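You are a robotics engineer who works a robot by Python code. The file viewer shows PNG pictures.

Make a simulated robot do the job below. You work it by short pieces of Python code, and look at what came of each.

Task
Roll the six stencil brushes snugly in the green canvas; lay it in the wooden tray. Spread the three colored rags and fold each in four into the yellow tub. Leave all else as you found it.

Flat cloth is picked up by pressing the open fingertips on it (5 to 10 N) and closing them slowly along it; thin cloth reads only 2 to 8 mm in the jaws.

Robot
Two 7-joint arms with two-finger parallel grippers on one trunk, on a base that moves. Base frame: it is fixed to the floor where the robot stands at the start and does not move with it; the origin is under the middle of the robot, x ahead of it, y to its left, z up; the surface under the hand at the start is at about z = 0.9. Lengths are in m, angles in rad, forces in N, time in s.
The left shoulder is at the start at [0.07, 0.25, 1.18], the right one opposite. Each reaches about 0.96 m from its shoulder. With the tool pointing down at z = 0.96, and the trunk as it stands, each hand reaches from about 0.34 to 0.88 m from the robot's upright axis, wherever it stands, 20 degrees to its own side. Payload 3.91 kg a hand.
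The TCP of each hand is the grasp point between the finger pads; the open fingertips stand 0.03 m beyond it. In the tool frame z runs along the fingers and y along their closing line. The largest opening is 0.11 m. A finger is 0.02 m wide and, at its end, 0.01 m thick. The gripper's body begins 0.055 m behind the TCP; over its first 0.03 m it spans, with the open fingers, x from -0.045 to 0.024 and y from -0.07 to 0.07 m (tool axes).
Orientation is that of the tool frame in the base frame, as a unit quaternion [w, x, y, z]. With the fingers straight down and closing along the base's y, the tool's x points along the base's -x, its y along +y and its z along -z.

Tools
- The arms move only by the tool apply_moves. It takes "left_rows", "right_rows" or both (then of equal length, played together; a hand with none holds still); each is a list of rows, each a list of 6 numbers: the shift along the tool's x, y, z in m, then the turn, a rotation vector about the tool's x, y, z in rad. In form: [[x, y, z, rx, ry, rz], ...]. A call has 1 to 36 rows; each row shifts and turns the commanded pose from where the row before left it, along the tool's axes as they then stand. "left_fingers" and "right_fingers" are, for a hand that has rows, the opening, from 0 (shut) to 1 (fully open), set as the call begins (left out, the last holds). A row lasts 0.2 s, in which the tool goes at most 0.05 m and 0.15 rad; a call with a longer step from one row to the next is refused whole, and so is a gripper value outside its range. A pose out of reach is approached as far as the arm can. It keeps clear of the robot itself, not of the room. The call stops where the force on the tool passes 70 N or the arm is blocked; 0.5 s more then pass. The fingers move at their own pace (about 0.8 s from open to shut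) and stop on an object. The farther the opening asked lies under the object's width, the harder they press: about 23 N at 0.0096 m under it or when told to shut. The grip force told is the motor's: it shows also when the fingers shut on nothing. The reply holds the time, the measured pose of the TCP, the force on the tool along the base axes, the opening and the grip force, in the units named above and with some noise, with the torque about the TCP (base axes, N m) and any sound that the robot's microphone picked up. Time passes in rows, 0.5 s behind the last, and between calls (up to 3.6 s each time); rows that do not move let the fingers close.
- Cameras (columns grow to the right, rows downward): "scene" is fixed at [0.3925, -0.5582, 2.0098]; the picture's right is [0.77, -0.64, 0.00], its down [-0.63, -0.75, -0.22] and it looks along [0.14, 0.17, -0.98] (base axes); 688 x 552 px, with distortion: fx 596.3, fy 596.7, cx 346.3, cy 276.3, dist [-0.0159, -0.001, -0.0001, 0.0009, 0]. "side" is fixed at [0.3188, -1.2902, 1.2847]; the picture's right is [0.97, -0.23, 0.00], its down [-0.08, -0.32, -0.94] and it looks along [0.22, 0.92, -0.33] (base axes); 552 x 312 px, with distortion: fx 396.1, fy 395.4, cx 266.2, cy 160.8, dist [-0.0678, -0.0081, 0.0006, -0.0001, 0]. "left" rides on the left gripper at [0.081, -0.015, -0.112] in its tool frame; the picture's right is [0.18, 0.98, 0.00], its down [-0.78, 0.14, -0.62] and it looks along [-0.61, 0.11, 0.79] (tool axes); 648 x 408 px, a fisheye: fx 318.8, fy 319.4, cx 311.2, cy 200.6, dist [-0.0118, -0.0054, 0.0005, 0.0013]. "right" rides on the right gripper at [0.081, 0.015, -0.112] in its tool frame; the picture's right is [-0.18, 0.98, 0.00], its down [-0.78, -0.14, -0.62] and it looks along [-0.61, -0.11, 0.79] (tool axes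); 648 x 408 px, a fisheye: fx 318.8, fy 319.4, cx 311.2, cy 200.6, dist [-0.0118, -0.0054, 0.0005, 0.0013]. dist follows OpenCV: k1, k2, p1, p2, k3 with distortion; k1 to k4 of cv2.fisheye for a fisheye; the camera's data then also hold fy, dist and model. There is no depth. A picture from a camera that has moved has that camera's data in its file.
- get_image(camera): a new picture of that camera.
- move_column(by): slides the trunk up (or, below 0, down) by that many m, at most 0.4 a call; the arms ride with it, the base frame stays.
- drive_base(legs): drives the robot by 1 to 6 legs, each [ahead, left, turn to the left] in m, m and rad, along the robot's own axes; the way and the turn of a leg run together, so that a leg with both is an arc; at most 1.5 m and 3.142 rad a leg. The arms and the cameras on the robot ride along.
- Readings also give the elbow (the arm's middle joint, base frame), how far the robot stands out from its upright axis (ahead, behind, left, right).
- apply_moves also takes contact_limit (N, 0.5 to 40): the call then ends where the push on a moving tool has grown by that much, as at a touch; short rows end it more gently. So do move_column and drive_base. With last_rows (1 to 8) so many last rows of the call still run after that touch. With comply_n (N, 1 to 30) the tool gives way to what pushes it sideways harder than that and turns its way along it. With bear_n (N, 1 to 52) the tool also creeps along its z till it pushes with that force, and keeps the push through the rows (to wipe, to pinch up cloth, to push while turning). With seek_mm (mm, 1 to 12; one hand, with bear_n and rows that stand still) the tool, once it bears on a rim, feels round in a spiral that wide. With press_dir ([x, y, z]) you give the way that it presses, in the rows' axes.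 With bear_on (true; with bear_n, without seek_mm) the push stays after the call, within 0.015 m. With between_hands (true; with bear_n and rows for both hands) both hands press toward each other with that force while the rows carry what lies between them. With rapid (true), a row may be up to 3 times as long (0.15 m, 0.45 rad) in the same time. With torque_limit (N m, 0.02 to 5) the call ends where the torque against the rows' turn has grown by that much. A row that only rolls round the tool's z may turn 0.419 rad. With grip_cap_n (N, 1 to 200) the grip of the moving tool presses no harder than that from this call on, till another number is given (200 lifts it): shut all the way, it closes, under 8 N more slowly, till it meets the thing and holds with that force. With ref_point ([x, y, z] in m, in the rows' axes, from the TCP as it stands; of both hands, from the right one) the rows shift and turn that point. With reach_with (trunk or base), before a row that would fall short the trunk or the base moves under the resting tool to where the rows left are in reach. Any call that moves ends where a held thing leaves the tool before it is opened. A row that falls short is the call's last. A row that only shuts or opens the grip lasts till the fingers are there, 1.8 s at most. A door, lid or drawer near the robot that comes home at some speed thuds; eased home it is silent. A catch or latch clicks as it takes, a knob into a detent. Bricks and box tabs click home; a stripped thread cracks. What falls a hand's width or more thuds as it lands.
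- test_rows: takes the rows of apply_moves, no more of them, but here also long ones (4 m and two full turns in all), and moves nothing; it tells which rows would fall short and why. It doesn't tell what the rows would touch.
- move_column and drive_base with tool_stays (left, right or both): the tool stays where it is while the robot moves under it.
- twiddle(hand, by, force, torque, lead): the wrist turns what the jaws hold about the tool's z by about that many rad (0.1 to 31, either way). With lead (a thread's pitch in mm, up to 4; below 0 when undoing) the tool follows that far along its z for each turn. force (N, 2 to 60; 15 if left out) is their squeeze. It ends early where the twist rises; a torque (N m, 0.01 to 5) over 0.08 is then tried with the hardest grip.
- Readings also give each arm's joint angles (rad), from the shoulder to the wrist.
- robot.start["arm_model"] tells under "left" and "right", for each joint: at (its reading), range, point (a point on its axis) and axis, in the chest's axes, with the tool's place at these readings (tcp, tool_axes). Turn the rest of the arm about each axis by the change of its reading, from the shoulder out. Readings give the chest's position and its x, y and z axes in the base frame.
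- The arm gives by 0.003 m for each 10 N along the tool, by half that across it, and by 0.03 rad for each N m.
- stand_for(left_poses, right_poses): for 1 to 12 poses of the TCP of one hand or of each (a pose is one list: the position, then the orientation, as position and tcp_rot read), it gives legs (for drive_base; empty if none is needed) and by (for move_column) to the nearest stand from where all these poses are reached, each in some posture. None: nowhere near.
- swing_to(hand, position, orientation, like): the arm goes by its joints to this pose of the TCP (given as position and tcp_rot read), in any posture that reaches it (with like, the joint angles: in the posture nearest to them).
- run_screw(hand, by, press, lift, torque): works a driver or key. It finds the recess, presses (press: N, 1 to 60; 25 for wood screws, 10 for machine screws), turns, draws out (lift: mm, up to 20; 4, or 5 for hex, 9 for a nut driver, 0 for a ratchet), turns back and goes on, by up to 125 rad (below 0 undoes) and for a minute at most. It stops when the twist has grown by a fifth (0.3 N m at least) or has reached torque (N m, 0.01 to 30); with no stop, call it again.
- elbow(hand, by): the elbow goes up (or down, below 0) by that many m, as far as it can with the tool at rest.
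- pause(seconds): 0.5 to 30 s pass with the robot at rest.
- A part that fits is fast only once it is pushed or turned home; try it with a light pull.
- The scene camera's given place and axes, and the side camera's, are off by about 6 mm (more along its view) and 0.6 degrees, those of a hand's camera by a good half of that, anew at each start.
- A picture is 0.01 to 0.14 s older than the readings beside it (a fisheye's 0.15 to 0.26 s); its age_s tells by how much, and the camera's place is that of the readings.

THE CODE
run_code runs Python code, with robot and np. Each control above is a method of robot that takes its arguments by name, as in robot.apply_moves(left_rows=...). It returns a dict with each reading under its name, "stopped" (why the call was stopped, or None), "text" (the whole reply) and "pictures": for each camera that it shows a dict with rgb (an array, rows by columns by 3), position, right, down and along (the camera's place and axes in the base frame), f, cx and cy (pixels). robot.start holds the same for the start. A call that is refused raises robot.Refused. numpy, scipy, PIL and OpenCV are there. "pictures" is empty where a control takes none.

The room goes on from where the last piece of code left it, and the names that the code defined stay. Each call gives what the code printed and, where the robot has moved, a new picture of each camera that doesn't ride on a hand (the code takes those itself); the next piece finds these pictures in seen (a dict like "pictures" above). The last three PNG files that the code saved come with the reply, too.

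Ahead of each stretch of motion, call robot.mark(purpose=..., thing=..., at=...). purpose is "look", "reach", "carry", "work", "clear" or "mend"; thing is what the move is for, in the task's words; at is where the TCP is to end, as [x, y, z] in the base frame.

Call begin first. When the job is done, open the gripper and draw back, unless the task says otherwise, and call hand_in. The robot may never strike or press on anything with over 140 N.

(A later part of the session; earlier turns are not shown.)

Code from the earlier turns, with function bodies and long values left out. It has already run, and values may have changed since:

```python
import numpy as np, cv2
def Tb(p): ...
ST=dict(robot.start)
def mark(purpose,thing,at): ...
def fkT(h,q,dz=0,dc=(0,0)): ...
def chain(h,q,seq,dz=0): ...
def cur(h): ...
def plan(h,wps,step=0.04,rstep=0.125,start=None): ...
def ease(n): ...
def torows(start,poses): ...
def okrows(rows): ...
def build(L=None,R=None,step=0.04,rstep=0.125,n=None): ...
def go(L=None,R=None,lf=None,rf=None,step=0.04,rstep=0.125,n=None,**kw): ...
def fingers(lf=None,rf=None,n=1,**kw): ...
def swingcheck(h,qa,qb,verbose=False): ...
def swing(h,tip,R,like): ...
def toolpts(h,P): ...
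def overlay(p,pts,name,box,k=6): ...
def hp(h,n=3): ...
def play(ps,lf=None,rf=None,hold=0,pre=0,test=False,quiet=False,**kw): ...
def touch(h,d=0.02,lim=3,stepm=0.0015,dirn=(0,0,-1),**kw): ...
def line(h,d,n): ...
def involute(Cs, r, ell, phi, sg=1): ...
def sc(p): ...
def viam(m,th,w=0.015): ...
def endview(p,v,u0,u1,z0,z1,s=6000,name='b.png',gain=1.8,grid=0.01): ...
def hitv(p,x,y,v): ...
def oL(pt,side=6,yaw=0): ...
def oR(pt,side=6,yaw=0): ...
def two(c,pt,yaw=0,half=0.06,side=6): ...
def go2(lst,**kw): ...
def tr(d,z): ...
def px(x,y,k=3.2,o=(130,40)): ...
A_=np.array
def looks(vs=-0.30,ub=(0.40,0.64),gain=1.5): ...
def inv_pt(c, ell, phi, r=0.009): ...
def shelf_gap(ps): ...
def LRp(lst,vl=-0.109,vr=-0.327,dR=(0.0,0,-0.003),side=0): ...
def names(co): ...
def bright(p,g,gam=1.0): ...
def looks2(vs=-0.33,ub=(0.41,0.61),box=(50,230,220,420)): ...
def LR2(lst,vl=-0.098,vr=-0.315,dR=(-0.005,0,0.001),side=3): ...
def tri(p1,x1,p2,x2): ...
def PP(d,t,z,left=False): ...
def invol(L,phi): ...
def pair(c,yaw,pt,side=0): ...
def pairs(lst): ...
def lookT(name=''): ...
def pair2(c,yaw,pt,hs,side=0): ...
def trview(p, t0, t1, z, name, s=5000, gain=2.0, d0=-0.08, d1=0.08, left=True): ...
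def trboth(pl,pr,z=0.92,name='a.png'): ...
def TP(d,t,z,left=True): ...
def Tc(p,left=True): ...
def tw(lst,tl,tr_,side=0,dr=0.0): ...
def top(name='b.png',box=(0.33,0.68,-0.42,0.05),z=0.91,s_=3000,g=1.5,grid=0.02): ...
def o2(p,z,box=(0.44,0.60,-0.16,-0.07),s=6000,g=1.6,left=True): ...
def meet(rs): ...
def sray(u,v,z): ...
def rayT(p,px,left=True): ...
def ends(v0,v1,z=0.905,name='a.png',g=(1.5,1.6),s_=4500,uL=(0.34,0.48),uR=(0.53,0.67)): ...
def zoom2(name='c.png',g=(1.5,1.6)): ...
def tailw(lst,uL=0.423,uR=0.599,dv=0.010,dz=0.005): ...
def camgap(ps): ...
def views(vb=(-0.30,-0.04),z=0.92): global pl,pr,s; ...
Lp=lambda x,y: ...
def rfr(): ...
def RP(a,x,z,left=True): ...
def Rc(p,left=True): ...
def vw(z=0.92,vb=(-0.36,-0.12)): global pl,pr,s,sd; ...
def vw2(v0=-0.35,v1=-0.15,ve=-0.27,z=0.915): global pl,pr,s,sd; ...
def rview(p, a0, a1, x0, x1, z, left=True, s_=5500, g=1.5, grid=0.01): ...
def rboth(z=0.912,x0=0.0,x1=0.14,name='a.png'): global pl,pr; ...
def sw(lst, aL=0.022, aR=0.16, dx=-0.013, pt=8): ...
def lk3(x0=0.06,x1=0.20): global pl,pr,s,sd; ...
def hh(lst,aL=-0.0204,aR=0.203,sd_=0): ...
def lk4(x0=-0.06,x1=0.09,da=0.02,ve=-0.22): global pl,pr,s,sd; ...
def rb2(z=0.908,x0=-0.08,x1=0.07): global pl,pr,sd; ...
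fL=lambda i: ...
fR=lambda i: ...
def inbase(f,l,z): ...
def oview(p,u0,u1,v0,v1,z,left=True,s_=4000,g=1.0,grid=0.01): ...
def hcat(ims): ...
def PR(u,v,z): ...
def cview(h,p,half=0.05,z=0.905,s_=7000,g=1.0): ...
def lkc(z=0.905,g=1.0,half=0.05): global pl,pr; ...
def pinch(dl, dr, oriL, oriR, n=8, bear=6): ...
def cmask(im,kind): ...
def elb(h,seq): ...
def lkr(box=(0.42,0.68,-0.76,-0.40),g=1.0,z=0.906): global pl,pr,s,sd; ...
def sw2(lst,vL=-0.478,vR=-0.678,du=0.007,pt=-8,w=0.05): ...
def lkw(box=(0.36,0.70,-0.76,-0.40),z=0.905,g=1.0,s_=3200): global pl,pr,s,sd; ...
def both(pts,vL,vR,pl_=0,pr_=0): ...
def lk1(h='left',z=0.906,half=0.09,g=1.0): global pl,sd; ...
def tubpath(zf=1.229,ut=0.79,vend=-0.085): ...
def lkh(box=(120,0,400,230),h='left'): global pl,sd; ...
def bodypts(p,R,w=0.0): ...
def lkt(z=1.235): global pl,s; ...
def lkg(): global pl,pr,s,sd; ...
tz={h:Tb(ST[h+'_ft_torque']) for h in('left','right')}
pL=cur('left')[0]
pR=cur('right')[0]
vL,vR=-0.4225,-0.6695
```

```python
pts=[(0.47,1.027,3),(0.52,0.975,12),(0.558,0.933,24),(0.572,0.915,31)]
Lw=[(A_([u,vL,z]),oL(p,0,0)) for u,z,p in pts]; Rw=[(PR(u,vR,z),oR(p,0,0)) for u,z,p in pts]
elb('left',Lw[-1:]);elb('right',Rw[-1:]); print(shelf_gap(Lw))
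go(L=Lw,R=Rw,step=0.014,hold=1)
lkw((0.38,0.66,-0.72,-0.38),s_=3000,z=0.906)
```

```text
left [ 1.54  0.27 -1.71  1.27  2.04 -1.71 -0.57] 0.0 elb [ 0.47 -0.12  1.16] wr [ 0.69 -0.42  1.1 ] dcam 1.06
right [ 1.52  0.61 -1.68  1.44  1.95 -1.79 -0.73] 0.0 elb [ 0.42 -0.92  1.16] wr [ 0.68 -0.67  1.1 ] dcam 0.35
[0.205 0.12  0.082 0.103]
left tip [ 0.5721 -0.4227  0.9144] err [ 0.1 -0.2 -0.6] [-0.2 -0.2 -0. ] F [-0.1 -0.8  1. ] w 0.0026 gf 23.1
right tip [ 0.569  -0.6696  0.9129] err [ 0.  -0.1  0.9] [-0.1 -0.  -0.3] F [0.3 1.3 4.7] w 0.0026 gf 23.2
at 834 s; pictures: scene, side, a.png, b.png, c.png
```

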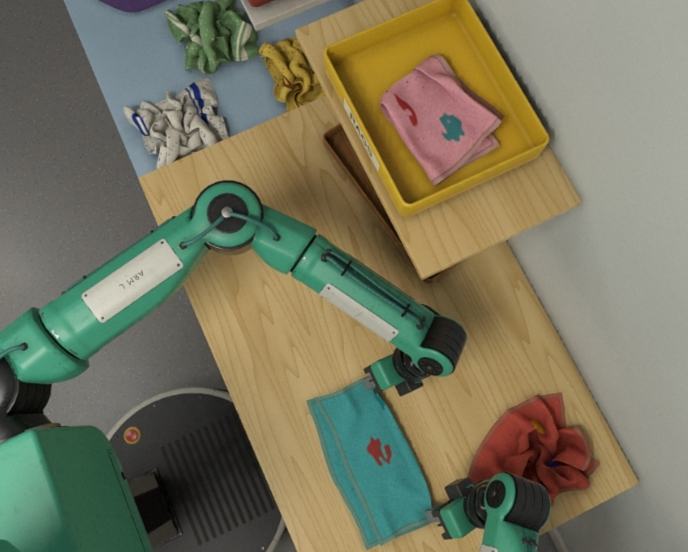

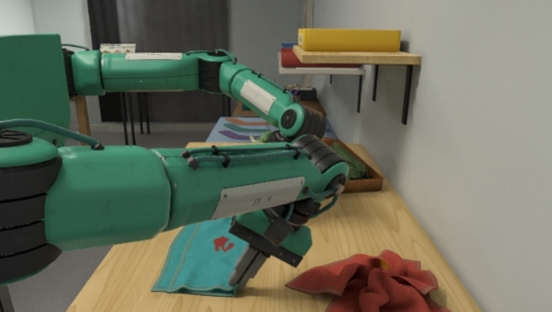

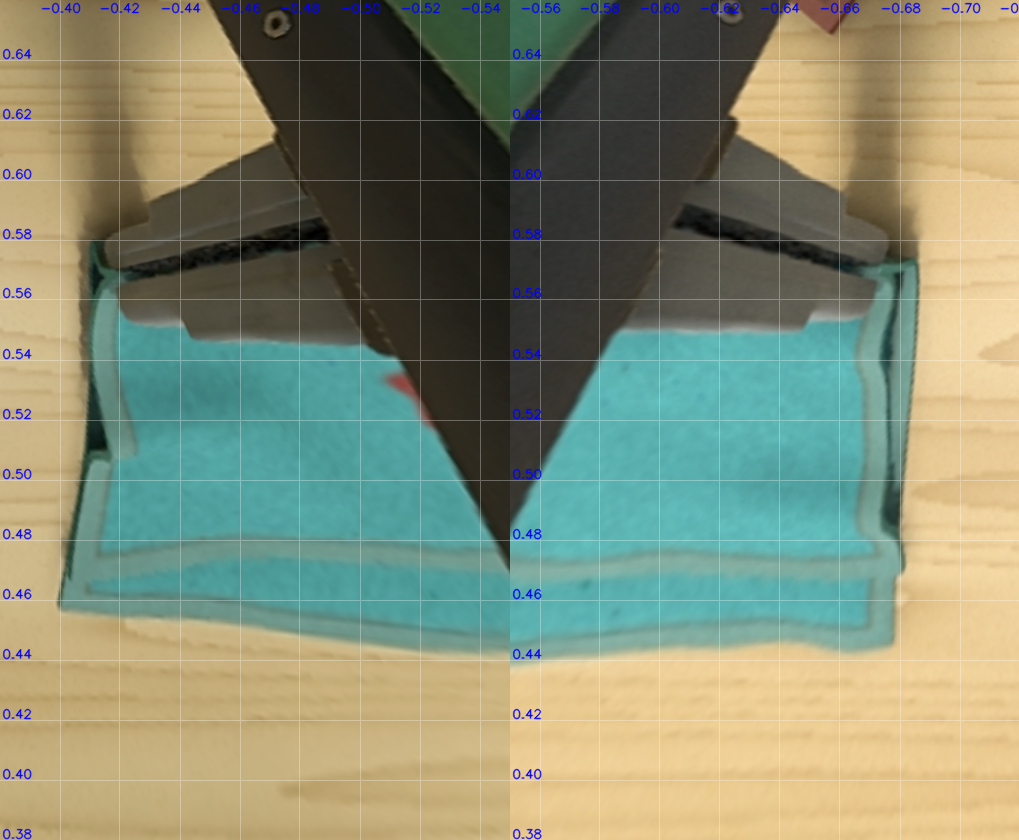

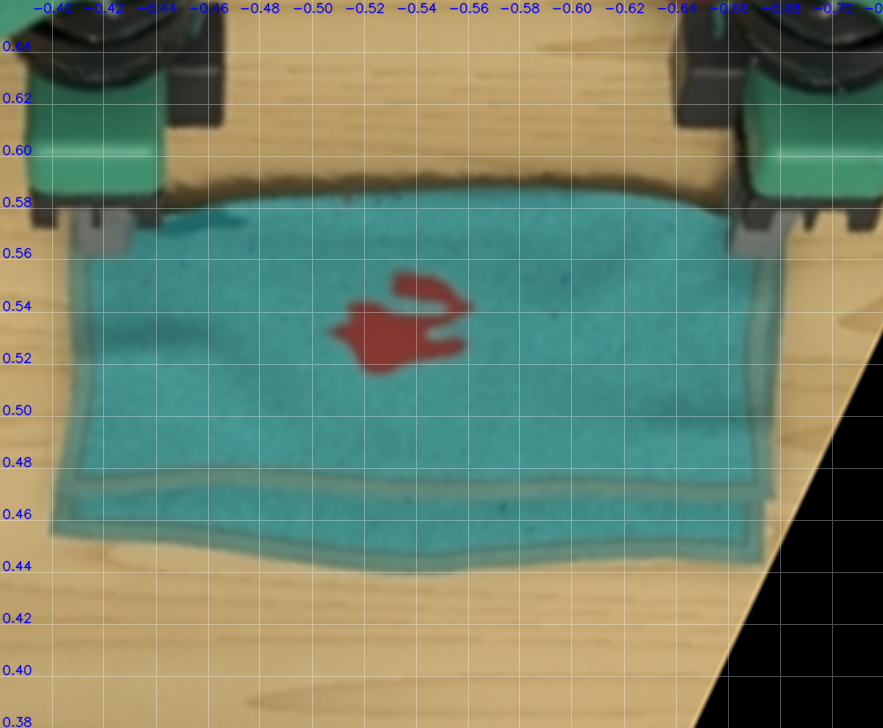

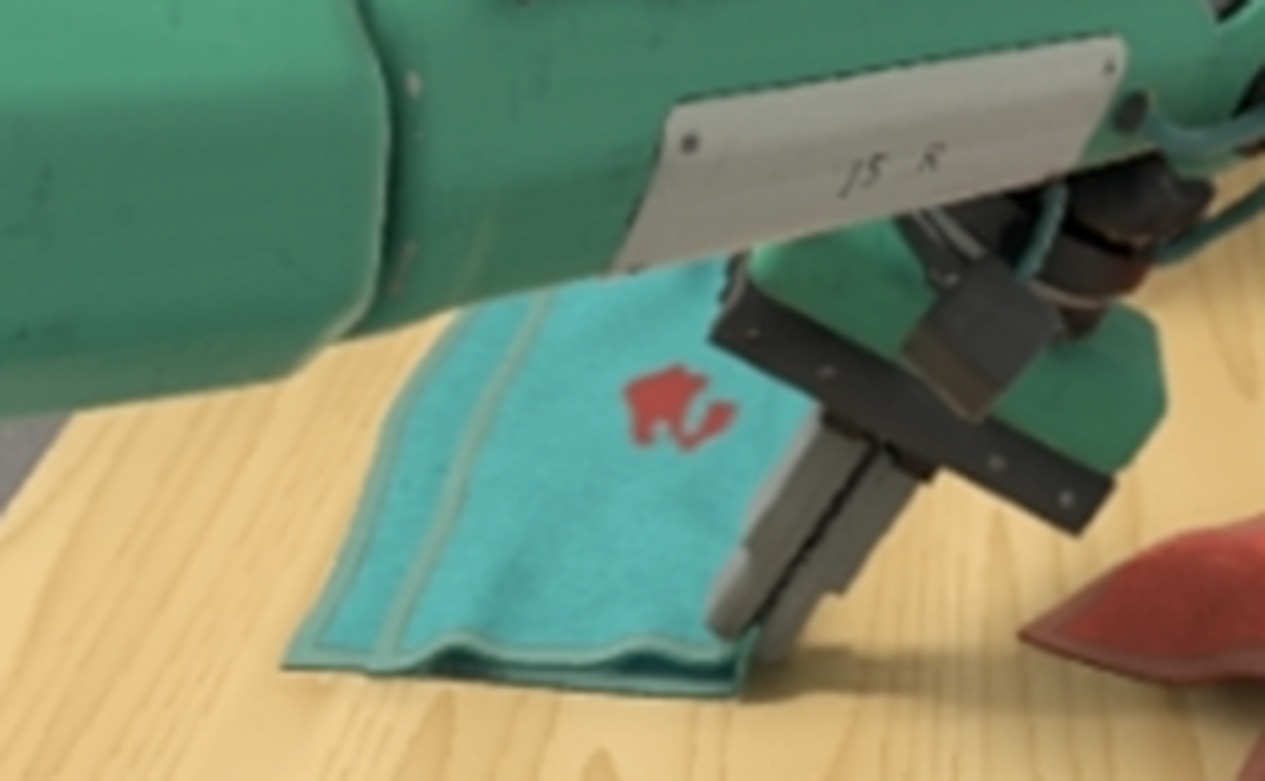

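```python
mark('clear','teal rag',[0.585,-0.43,0.99])
pL,RL=cur('left');pR,RR=cur('right')
ps={'left':[(pL+A_([0.002,0,0.003]),RL),(pL+A_([0.006,0,0.006]),RL),(pL+A_([0.014,0,0.015]),RL),(pL+A_([0.02,0,0.03]),RL)],
    'right':[(pR+A_([0.002,0,0.003]),RR),(pR+A_([0.006,0,0.006]),RR),(pR+A_([0.014,0,0.015]),RR),(pR+A_([0.02,0,0.03]),RR)]}
play(ps,lf=0.02,rf=0.02)
mark('reach','teal rag middle',[0.52,-0.545,0.99])
Lw=[(A_([0.565,-0.46,0.985]),oL(12,0,35)),(A_([0.52,-0.545,0.965]),oL(0,0,90))]
Rw=[(PR(0.60,-0.73,0.99),oR(12,0,0)),(PR(0.62,-0.775,1.01),oR(0,0,0))]
rows,ps=build(Lw,Rw,0.04,0.14)
print(len(ps['left']),[round(float(np.linalg.norm(a[0]-b[0])),3) for a,b in zip(ps['left'],ps['right'])]); elb('right',Rw)
play(ps,lf=0.0435,rf=0.046)
lk1(half=0.15)
```

```text
left tip [ 0.5921 -0.4228  0.9447] err [ 0.  -0.1  0.2] [-0.1  0.1 -0.1] F [-0.  -0.6  0.4] w 0.0205 gf 0.1
right tip [ 0.589  -0.67    0.9424] err [-0.1 -0.4 -0.5] [0. 0. 0.] F [-0.3  0.9  0.7] w 0.0205 gf 0.1
13 [0.248, 0.249, 0.25, 0.251, 0.251, 0.251, 0.251, 0.25, 0.249, 0.25, 0.251, 0.252, 0.253]
right [ 1.67  0.8  -1.65  1.62  1.79 -1.7  -0.75] 0.0 elb [ 0.37 -0.98  1.21] wr [ 0.64 -0.73  1.2 ] dcam 0.33
right [ 1.71  0.93 -1.64  1.69  1.66 -1.6  -0.8 ] 0.0 elb [ 0.34 -1.02  1.21] wr [ 0.62 -0.78  1.23] dcam 0.34
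left tip [ 0.5206 -0.5451  0.9647] err [ 0.6 -0.1 -0.3] [0.3 0.  0. ] F [-0.2 -0.5  0.6] w 0.0435 gf 0.1
right tip [ 0.6174 -0.7748  1.0065] err [ 0.4  0.2 -0.5] [ 0.1  0.2 -0. ] F [-0.2  0.5  0.6] w 0.0454 gf 0.0
at 839 s; pictures: scene, side, a.png, b.png, c.png
```

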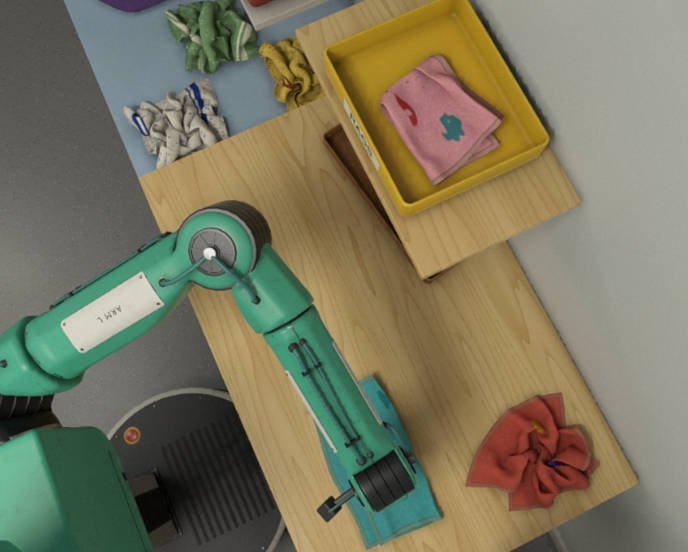

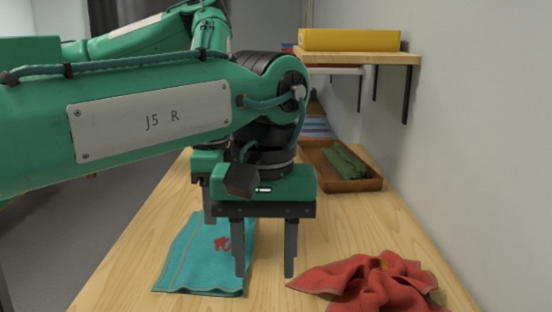

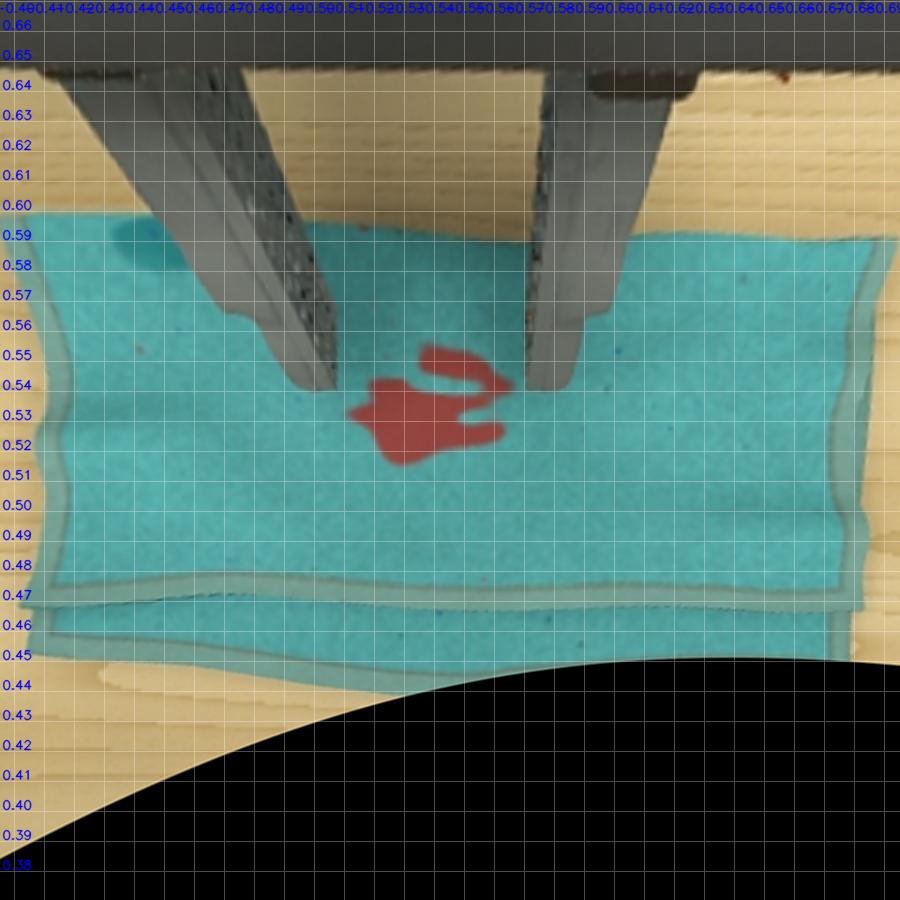

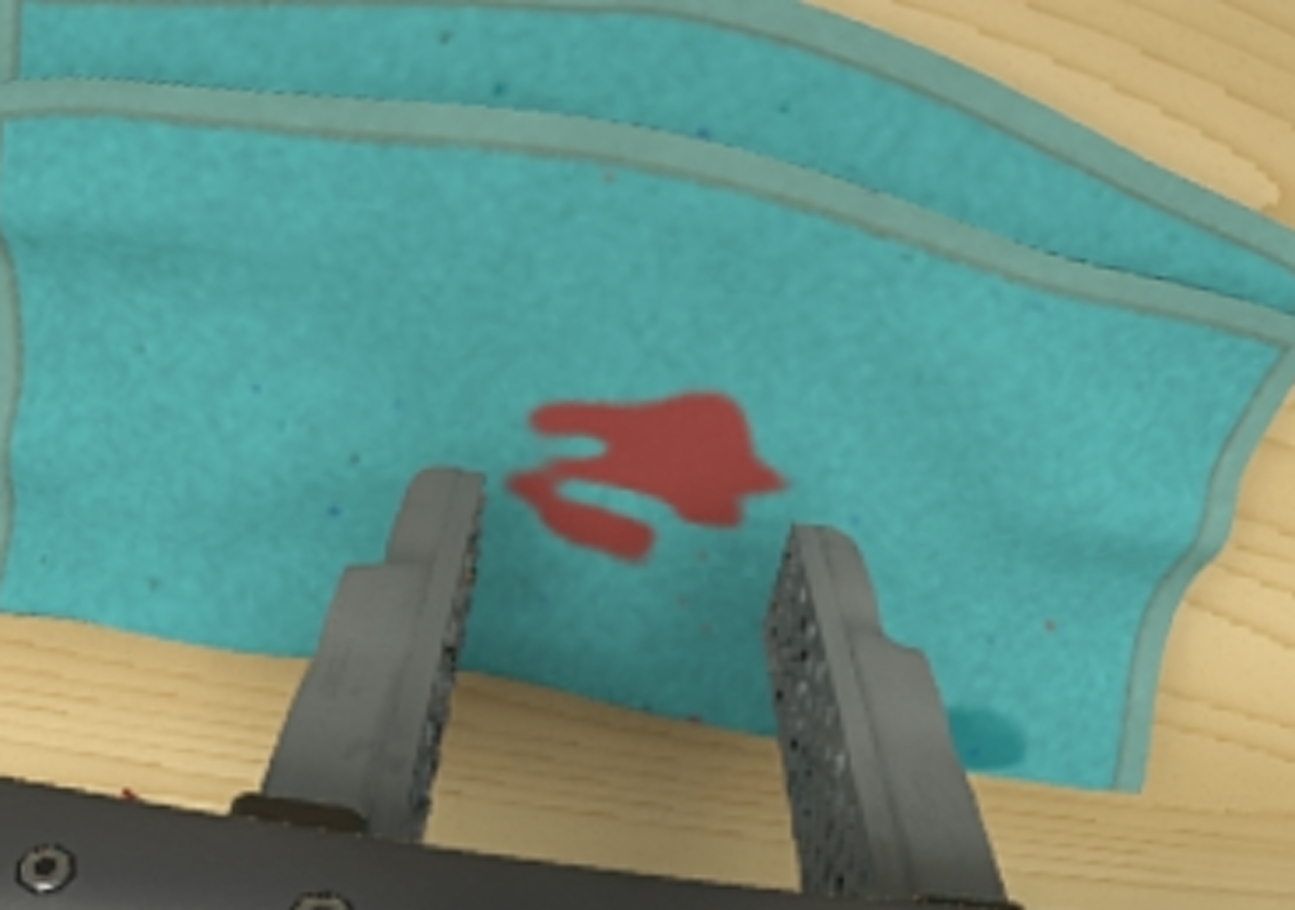

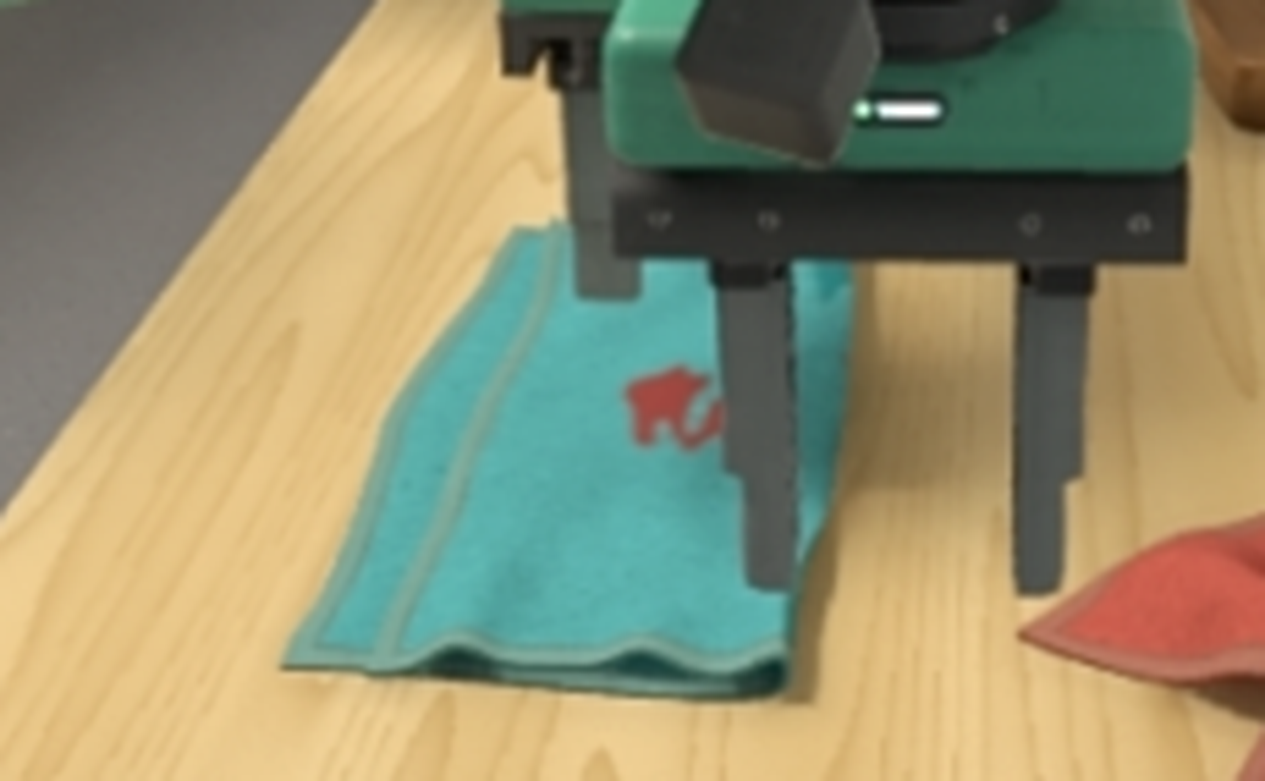

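```python
mark('reach','teal rag middle',[0.52,-0.5385,0.935])
go(L=[(A_([0.520,-0.539,0.925]),oL(0,0,90)),(A_([0.520,-0.5385,0.9065]),oL(0,0,90))],step=0.02)
t0=Tb(ST['left_ft_torque']); f0=Tb(ST['left_wrist_force'])
r=play({'left':[cur('left')]*3},bear_n=7)
print((Tb(ST['left_ft_torque'])-t0).round(3),(Tb(ST['left_wrist_force'])-f0).round(1))
lk1(half=0.15)
```

```text
left tip [ 0.5201 -0.5388  0.9065] err [ 0.1 -0.3  0. ] [-0.3 -0.   0. ] F [ 0.1 -0.2  0.5] w 0.0435 gf 0.1
left tip [ 0.5196 -0.539   0.9045] err [-0.5 -0.1 -2. ] [0. 0. 0.] F [-0.7 -0.7  6.6] w 0.0435 gf 0.0
[ 0.1   -0.026  0.01 ] [-0.8 -0.5  6.1]
at 841 s; pictures: scene, side, a.png, b.png, c.png
```

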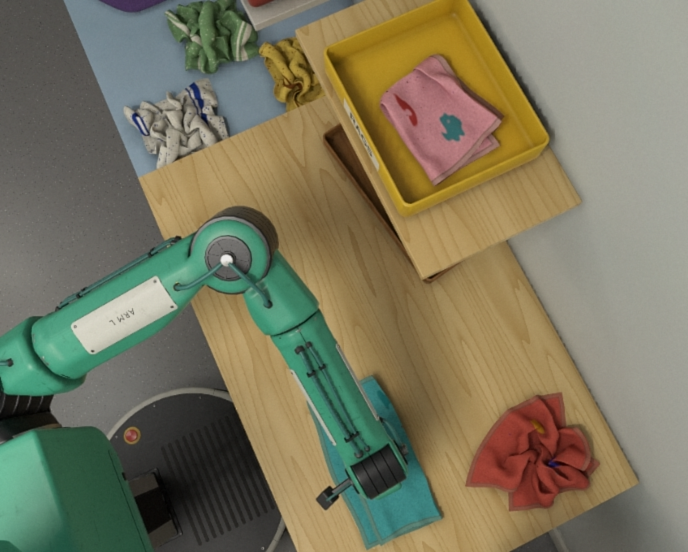

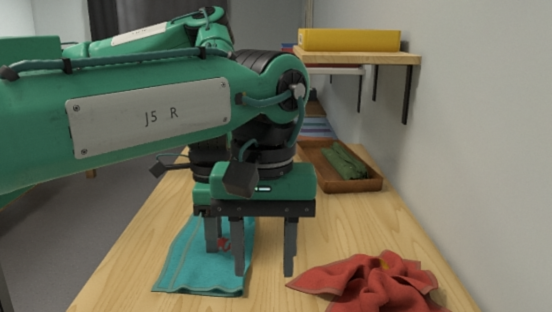

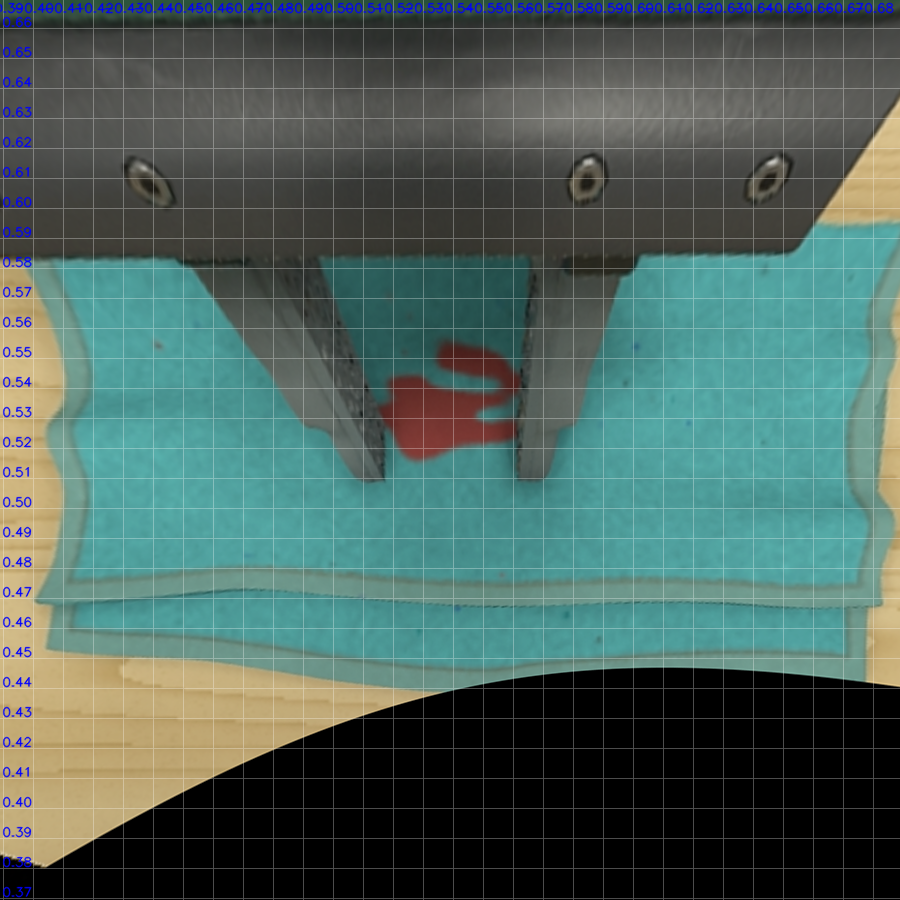

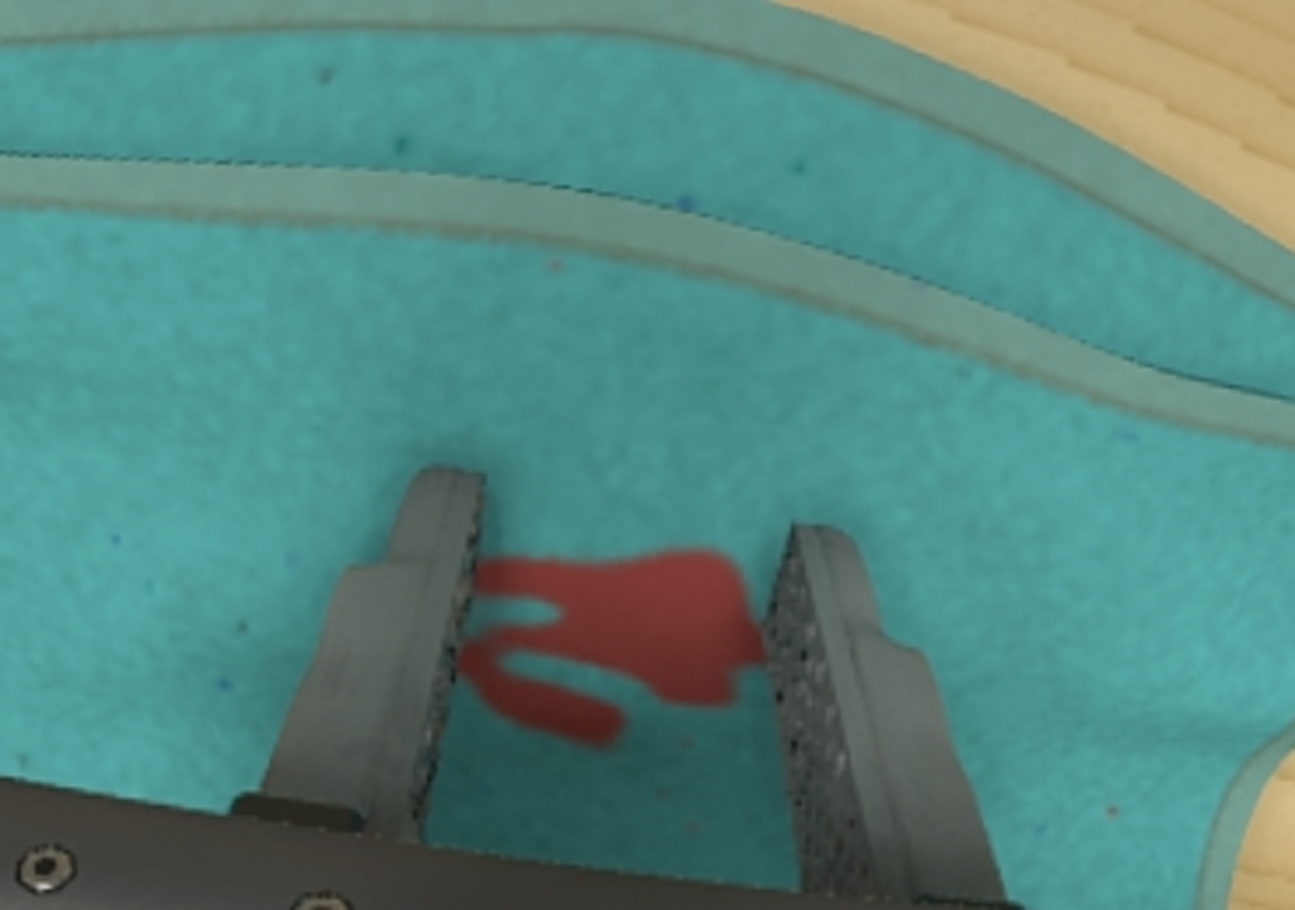

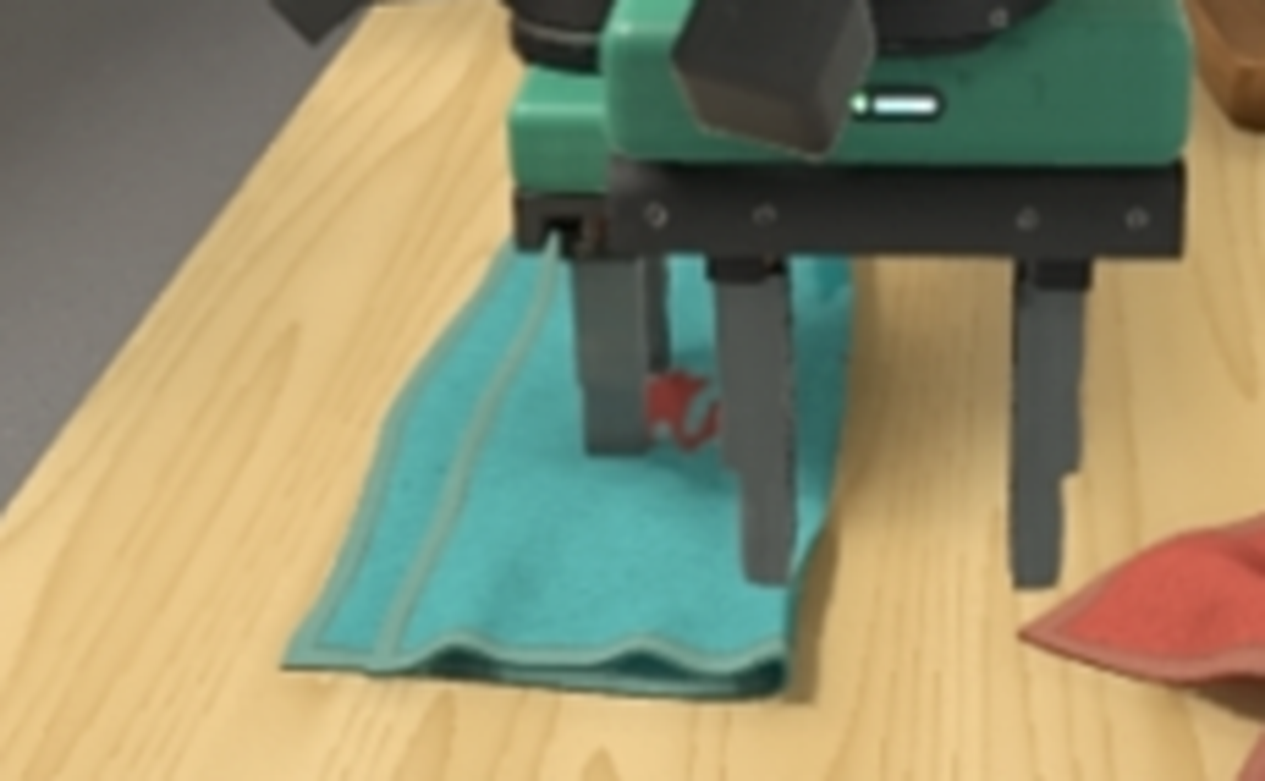

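```python
pL=cur('left')[0]
r=play({'left':[(pL,oL(-0.55,0,90))]*17},lf=0,bear_n=7,grip_cap_n=7.8)
print((Tb(ST['left_ft_torque'])-t0).round(3))
lk1(half=0.13)
```

```text
left tip [ 0.5204 -0.5395  0.9046] err [ 0.8 -0.5  0.1] [-0.1 -0.3  0.1] F [ 0.2 -1.3  6.8] w 0.012 gf 6.4
[-0.058  0.026 -0.01 ]
at 845 s; pictures: scene, side, a.png, b.png, c.png
```

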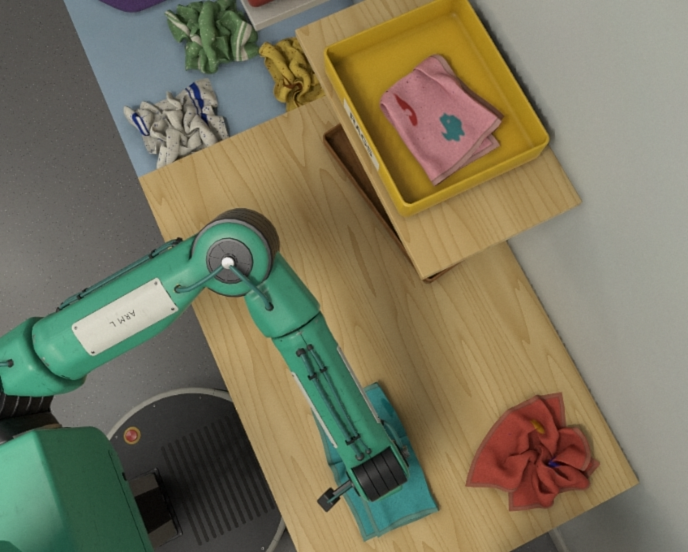

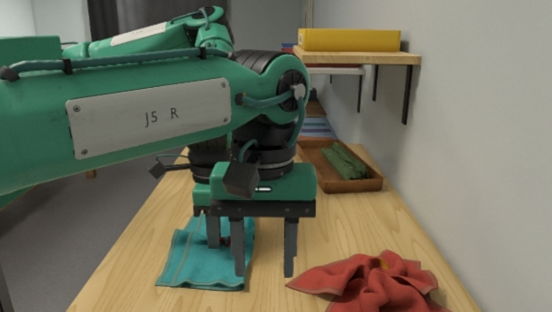

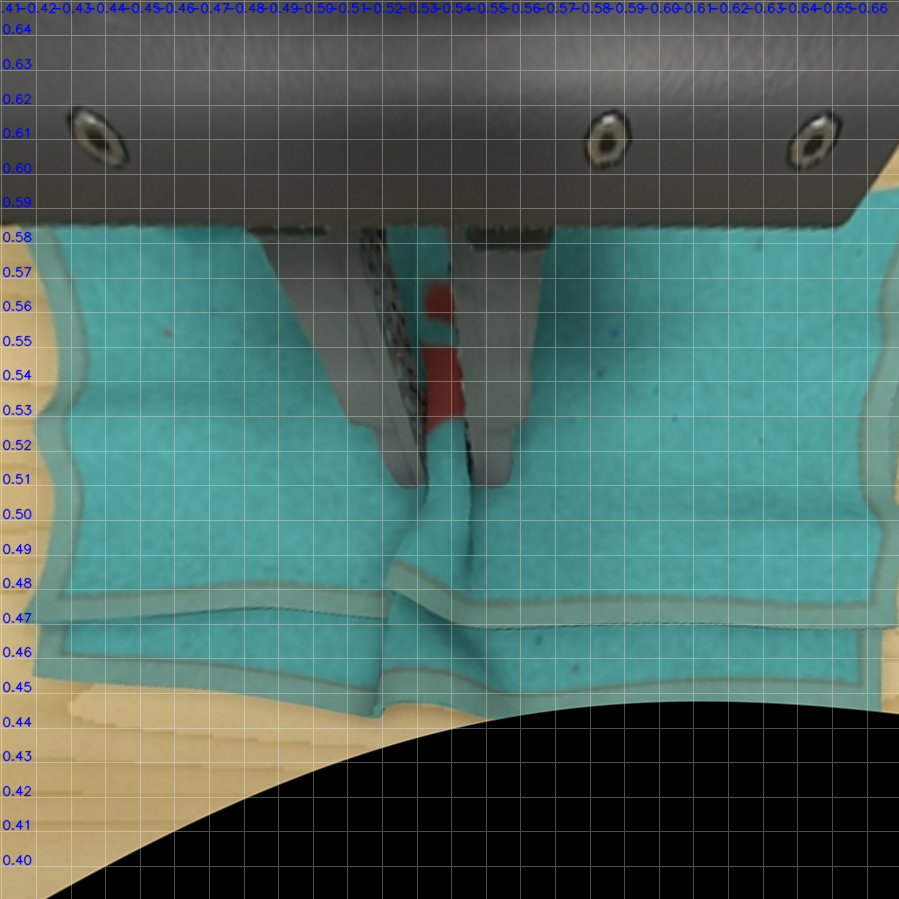

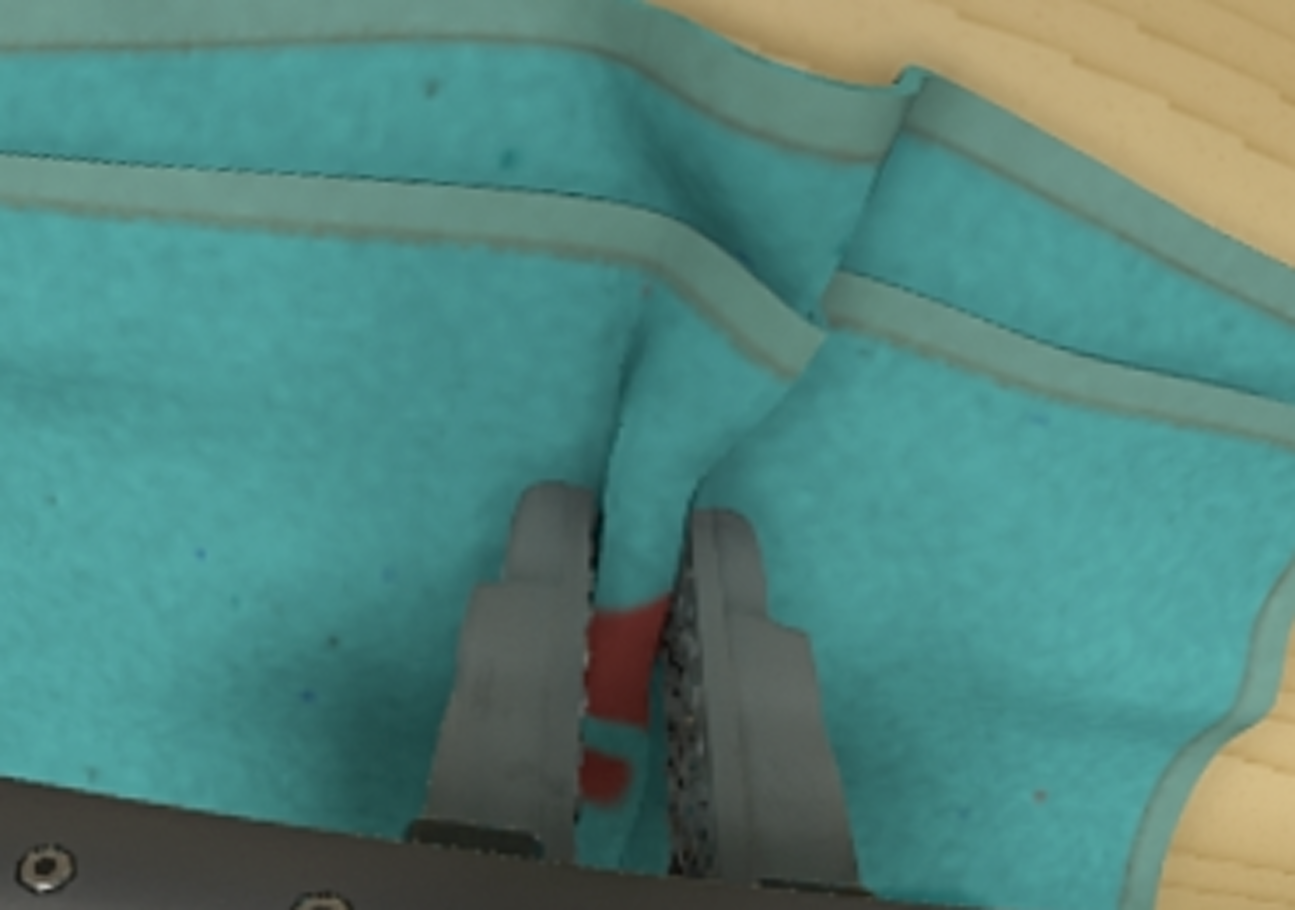

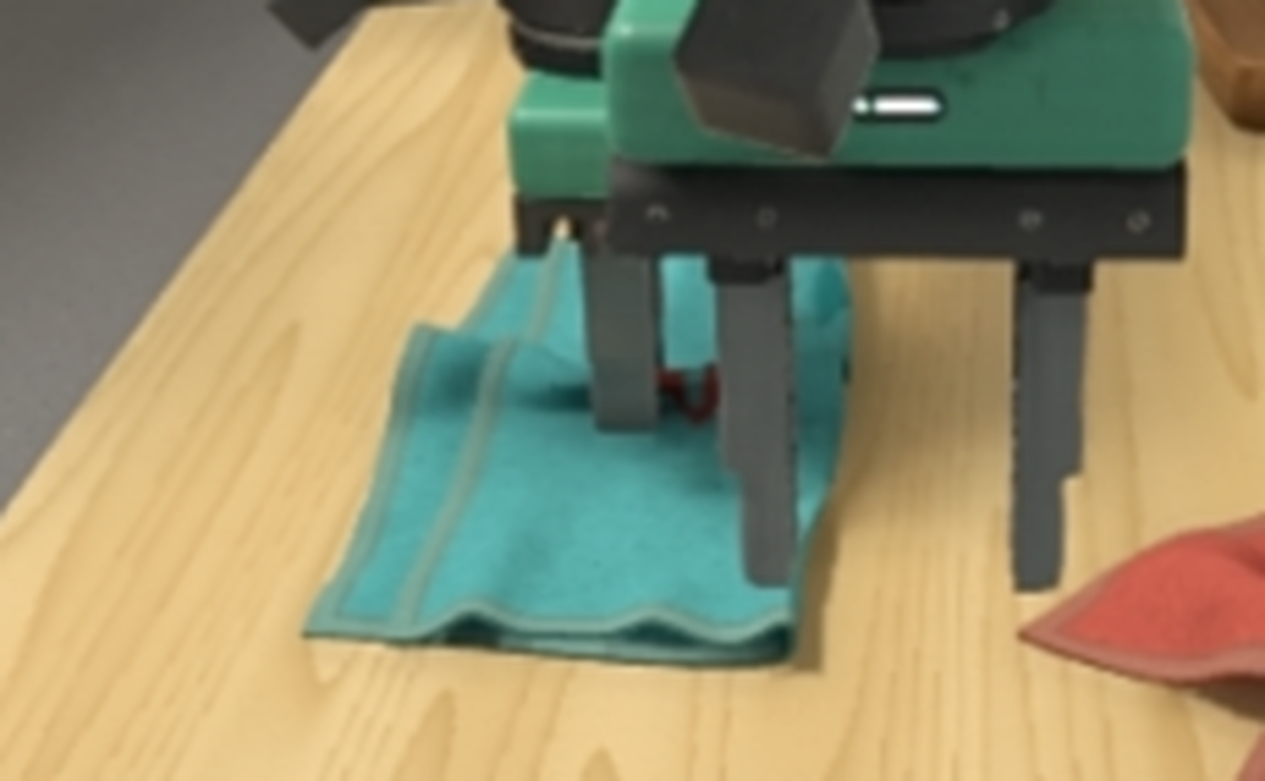

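```python
mark('mend','teal rag middle',[0.52,-0.546,0.935])
r=play({'left':[cur('left')]*2},lf=0.0435,bear_n=5,grip_cap_n=200)
go(L=[(A_([0.520,-0.542,0.9105]),oL(-0.4,0,90)),(A_([0.520,-0.5462,0.909]),oL(-0.4,0,90))],n=3)
lk1(half=0.075)
```

```text
left tip [ 0.5204 -0.5392  0.9047] err [0.  0.3 0.1] [-0.1  0.2  0.1] F [0.5 1.1 5.4] w 0.0429 gf 0.1
left tip [ 0.5193 -0.5456  0.9068] err [-0.7  0.6 -2.2] [0.2 0.1 0.1] F [-0.1 -0.3  0.6] w 0.043 gf 0.2
at 846 s; pictures: scene, side, a.png, b.png, c.png
```

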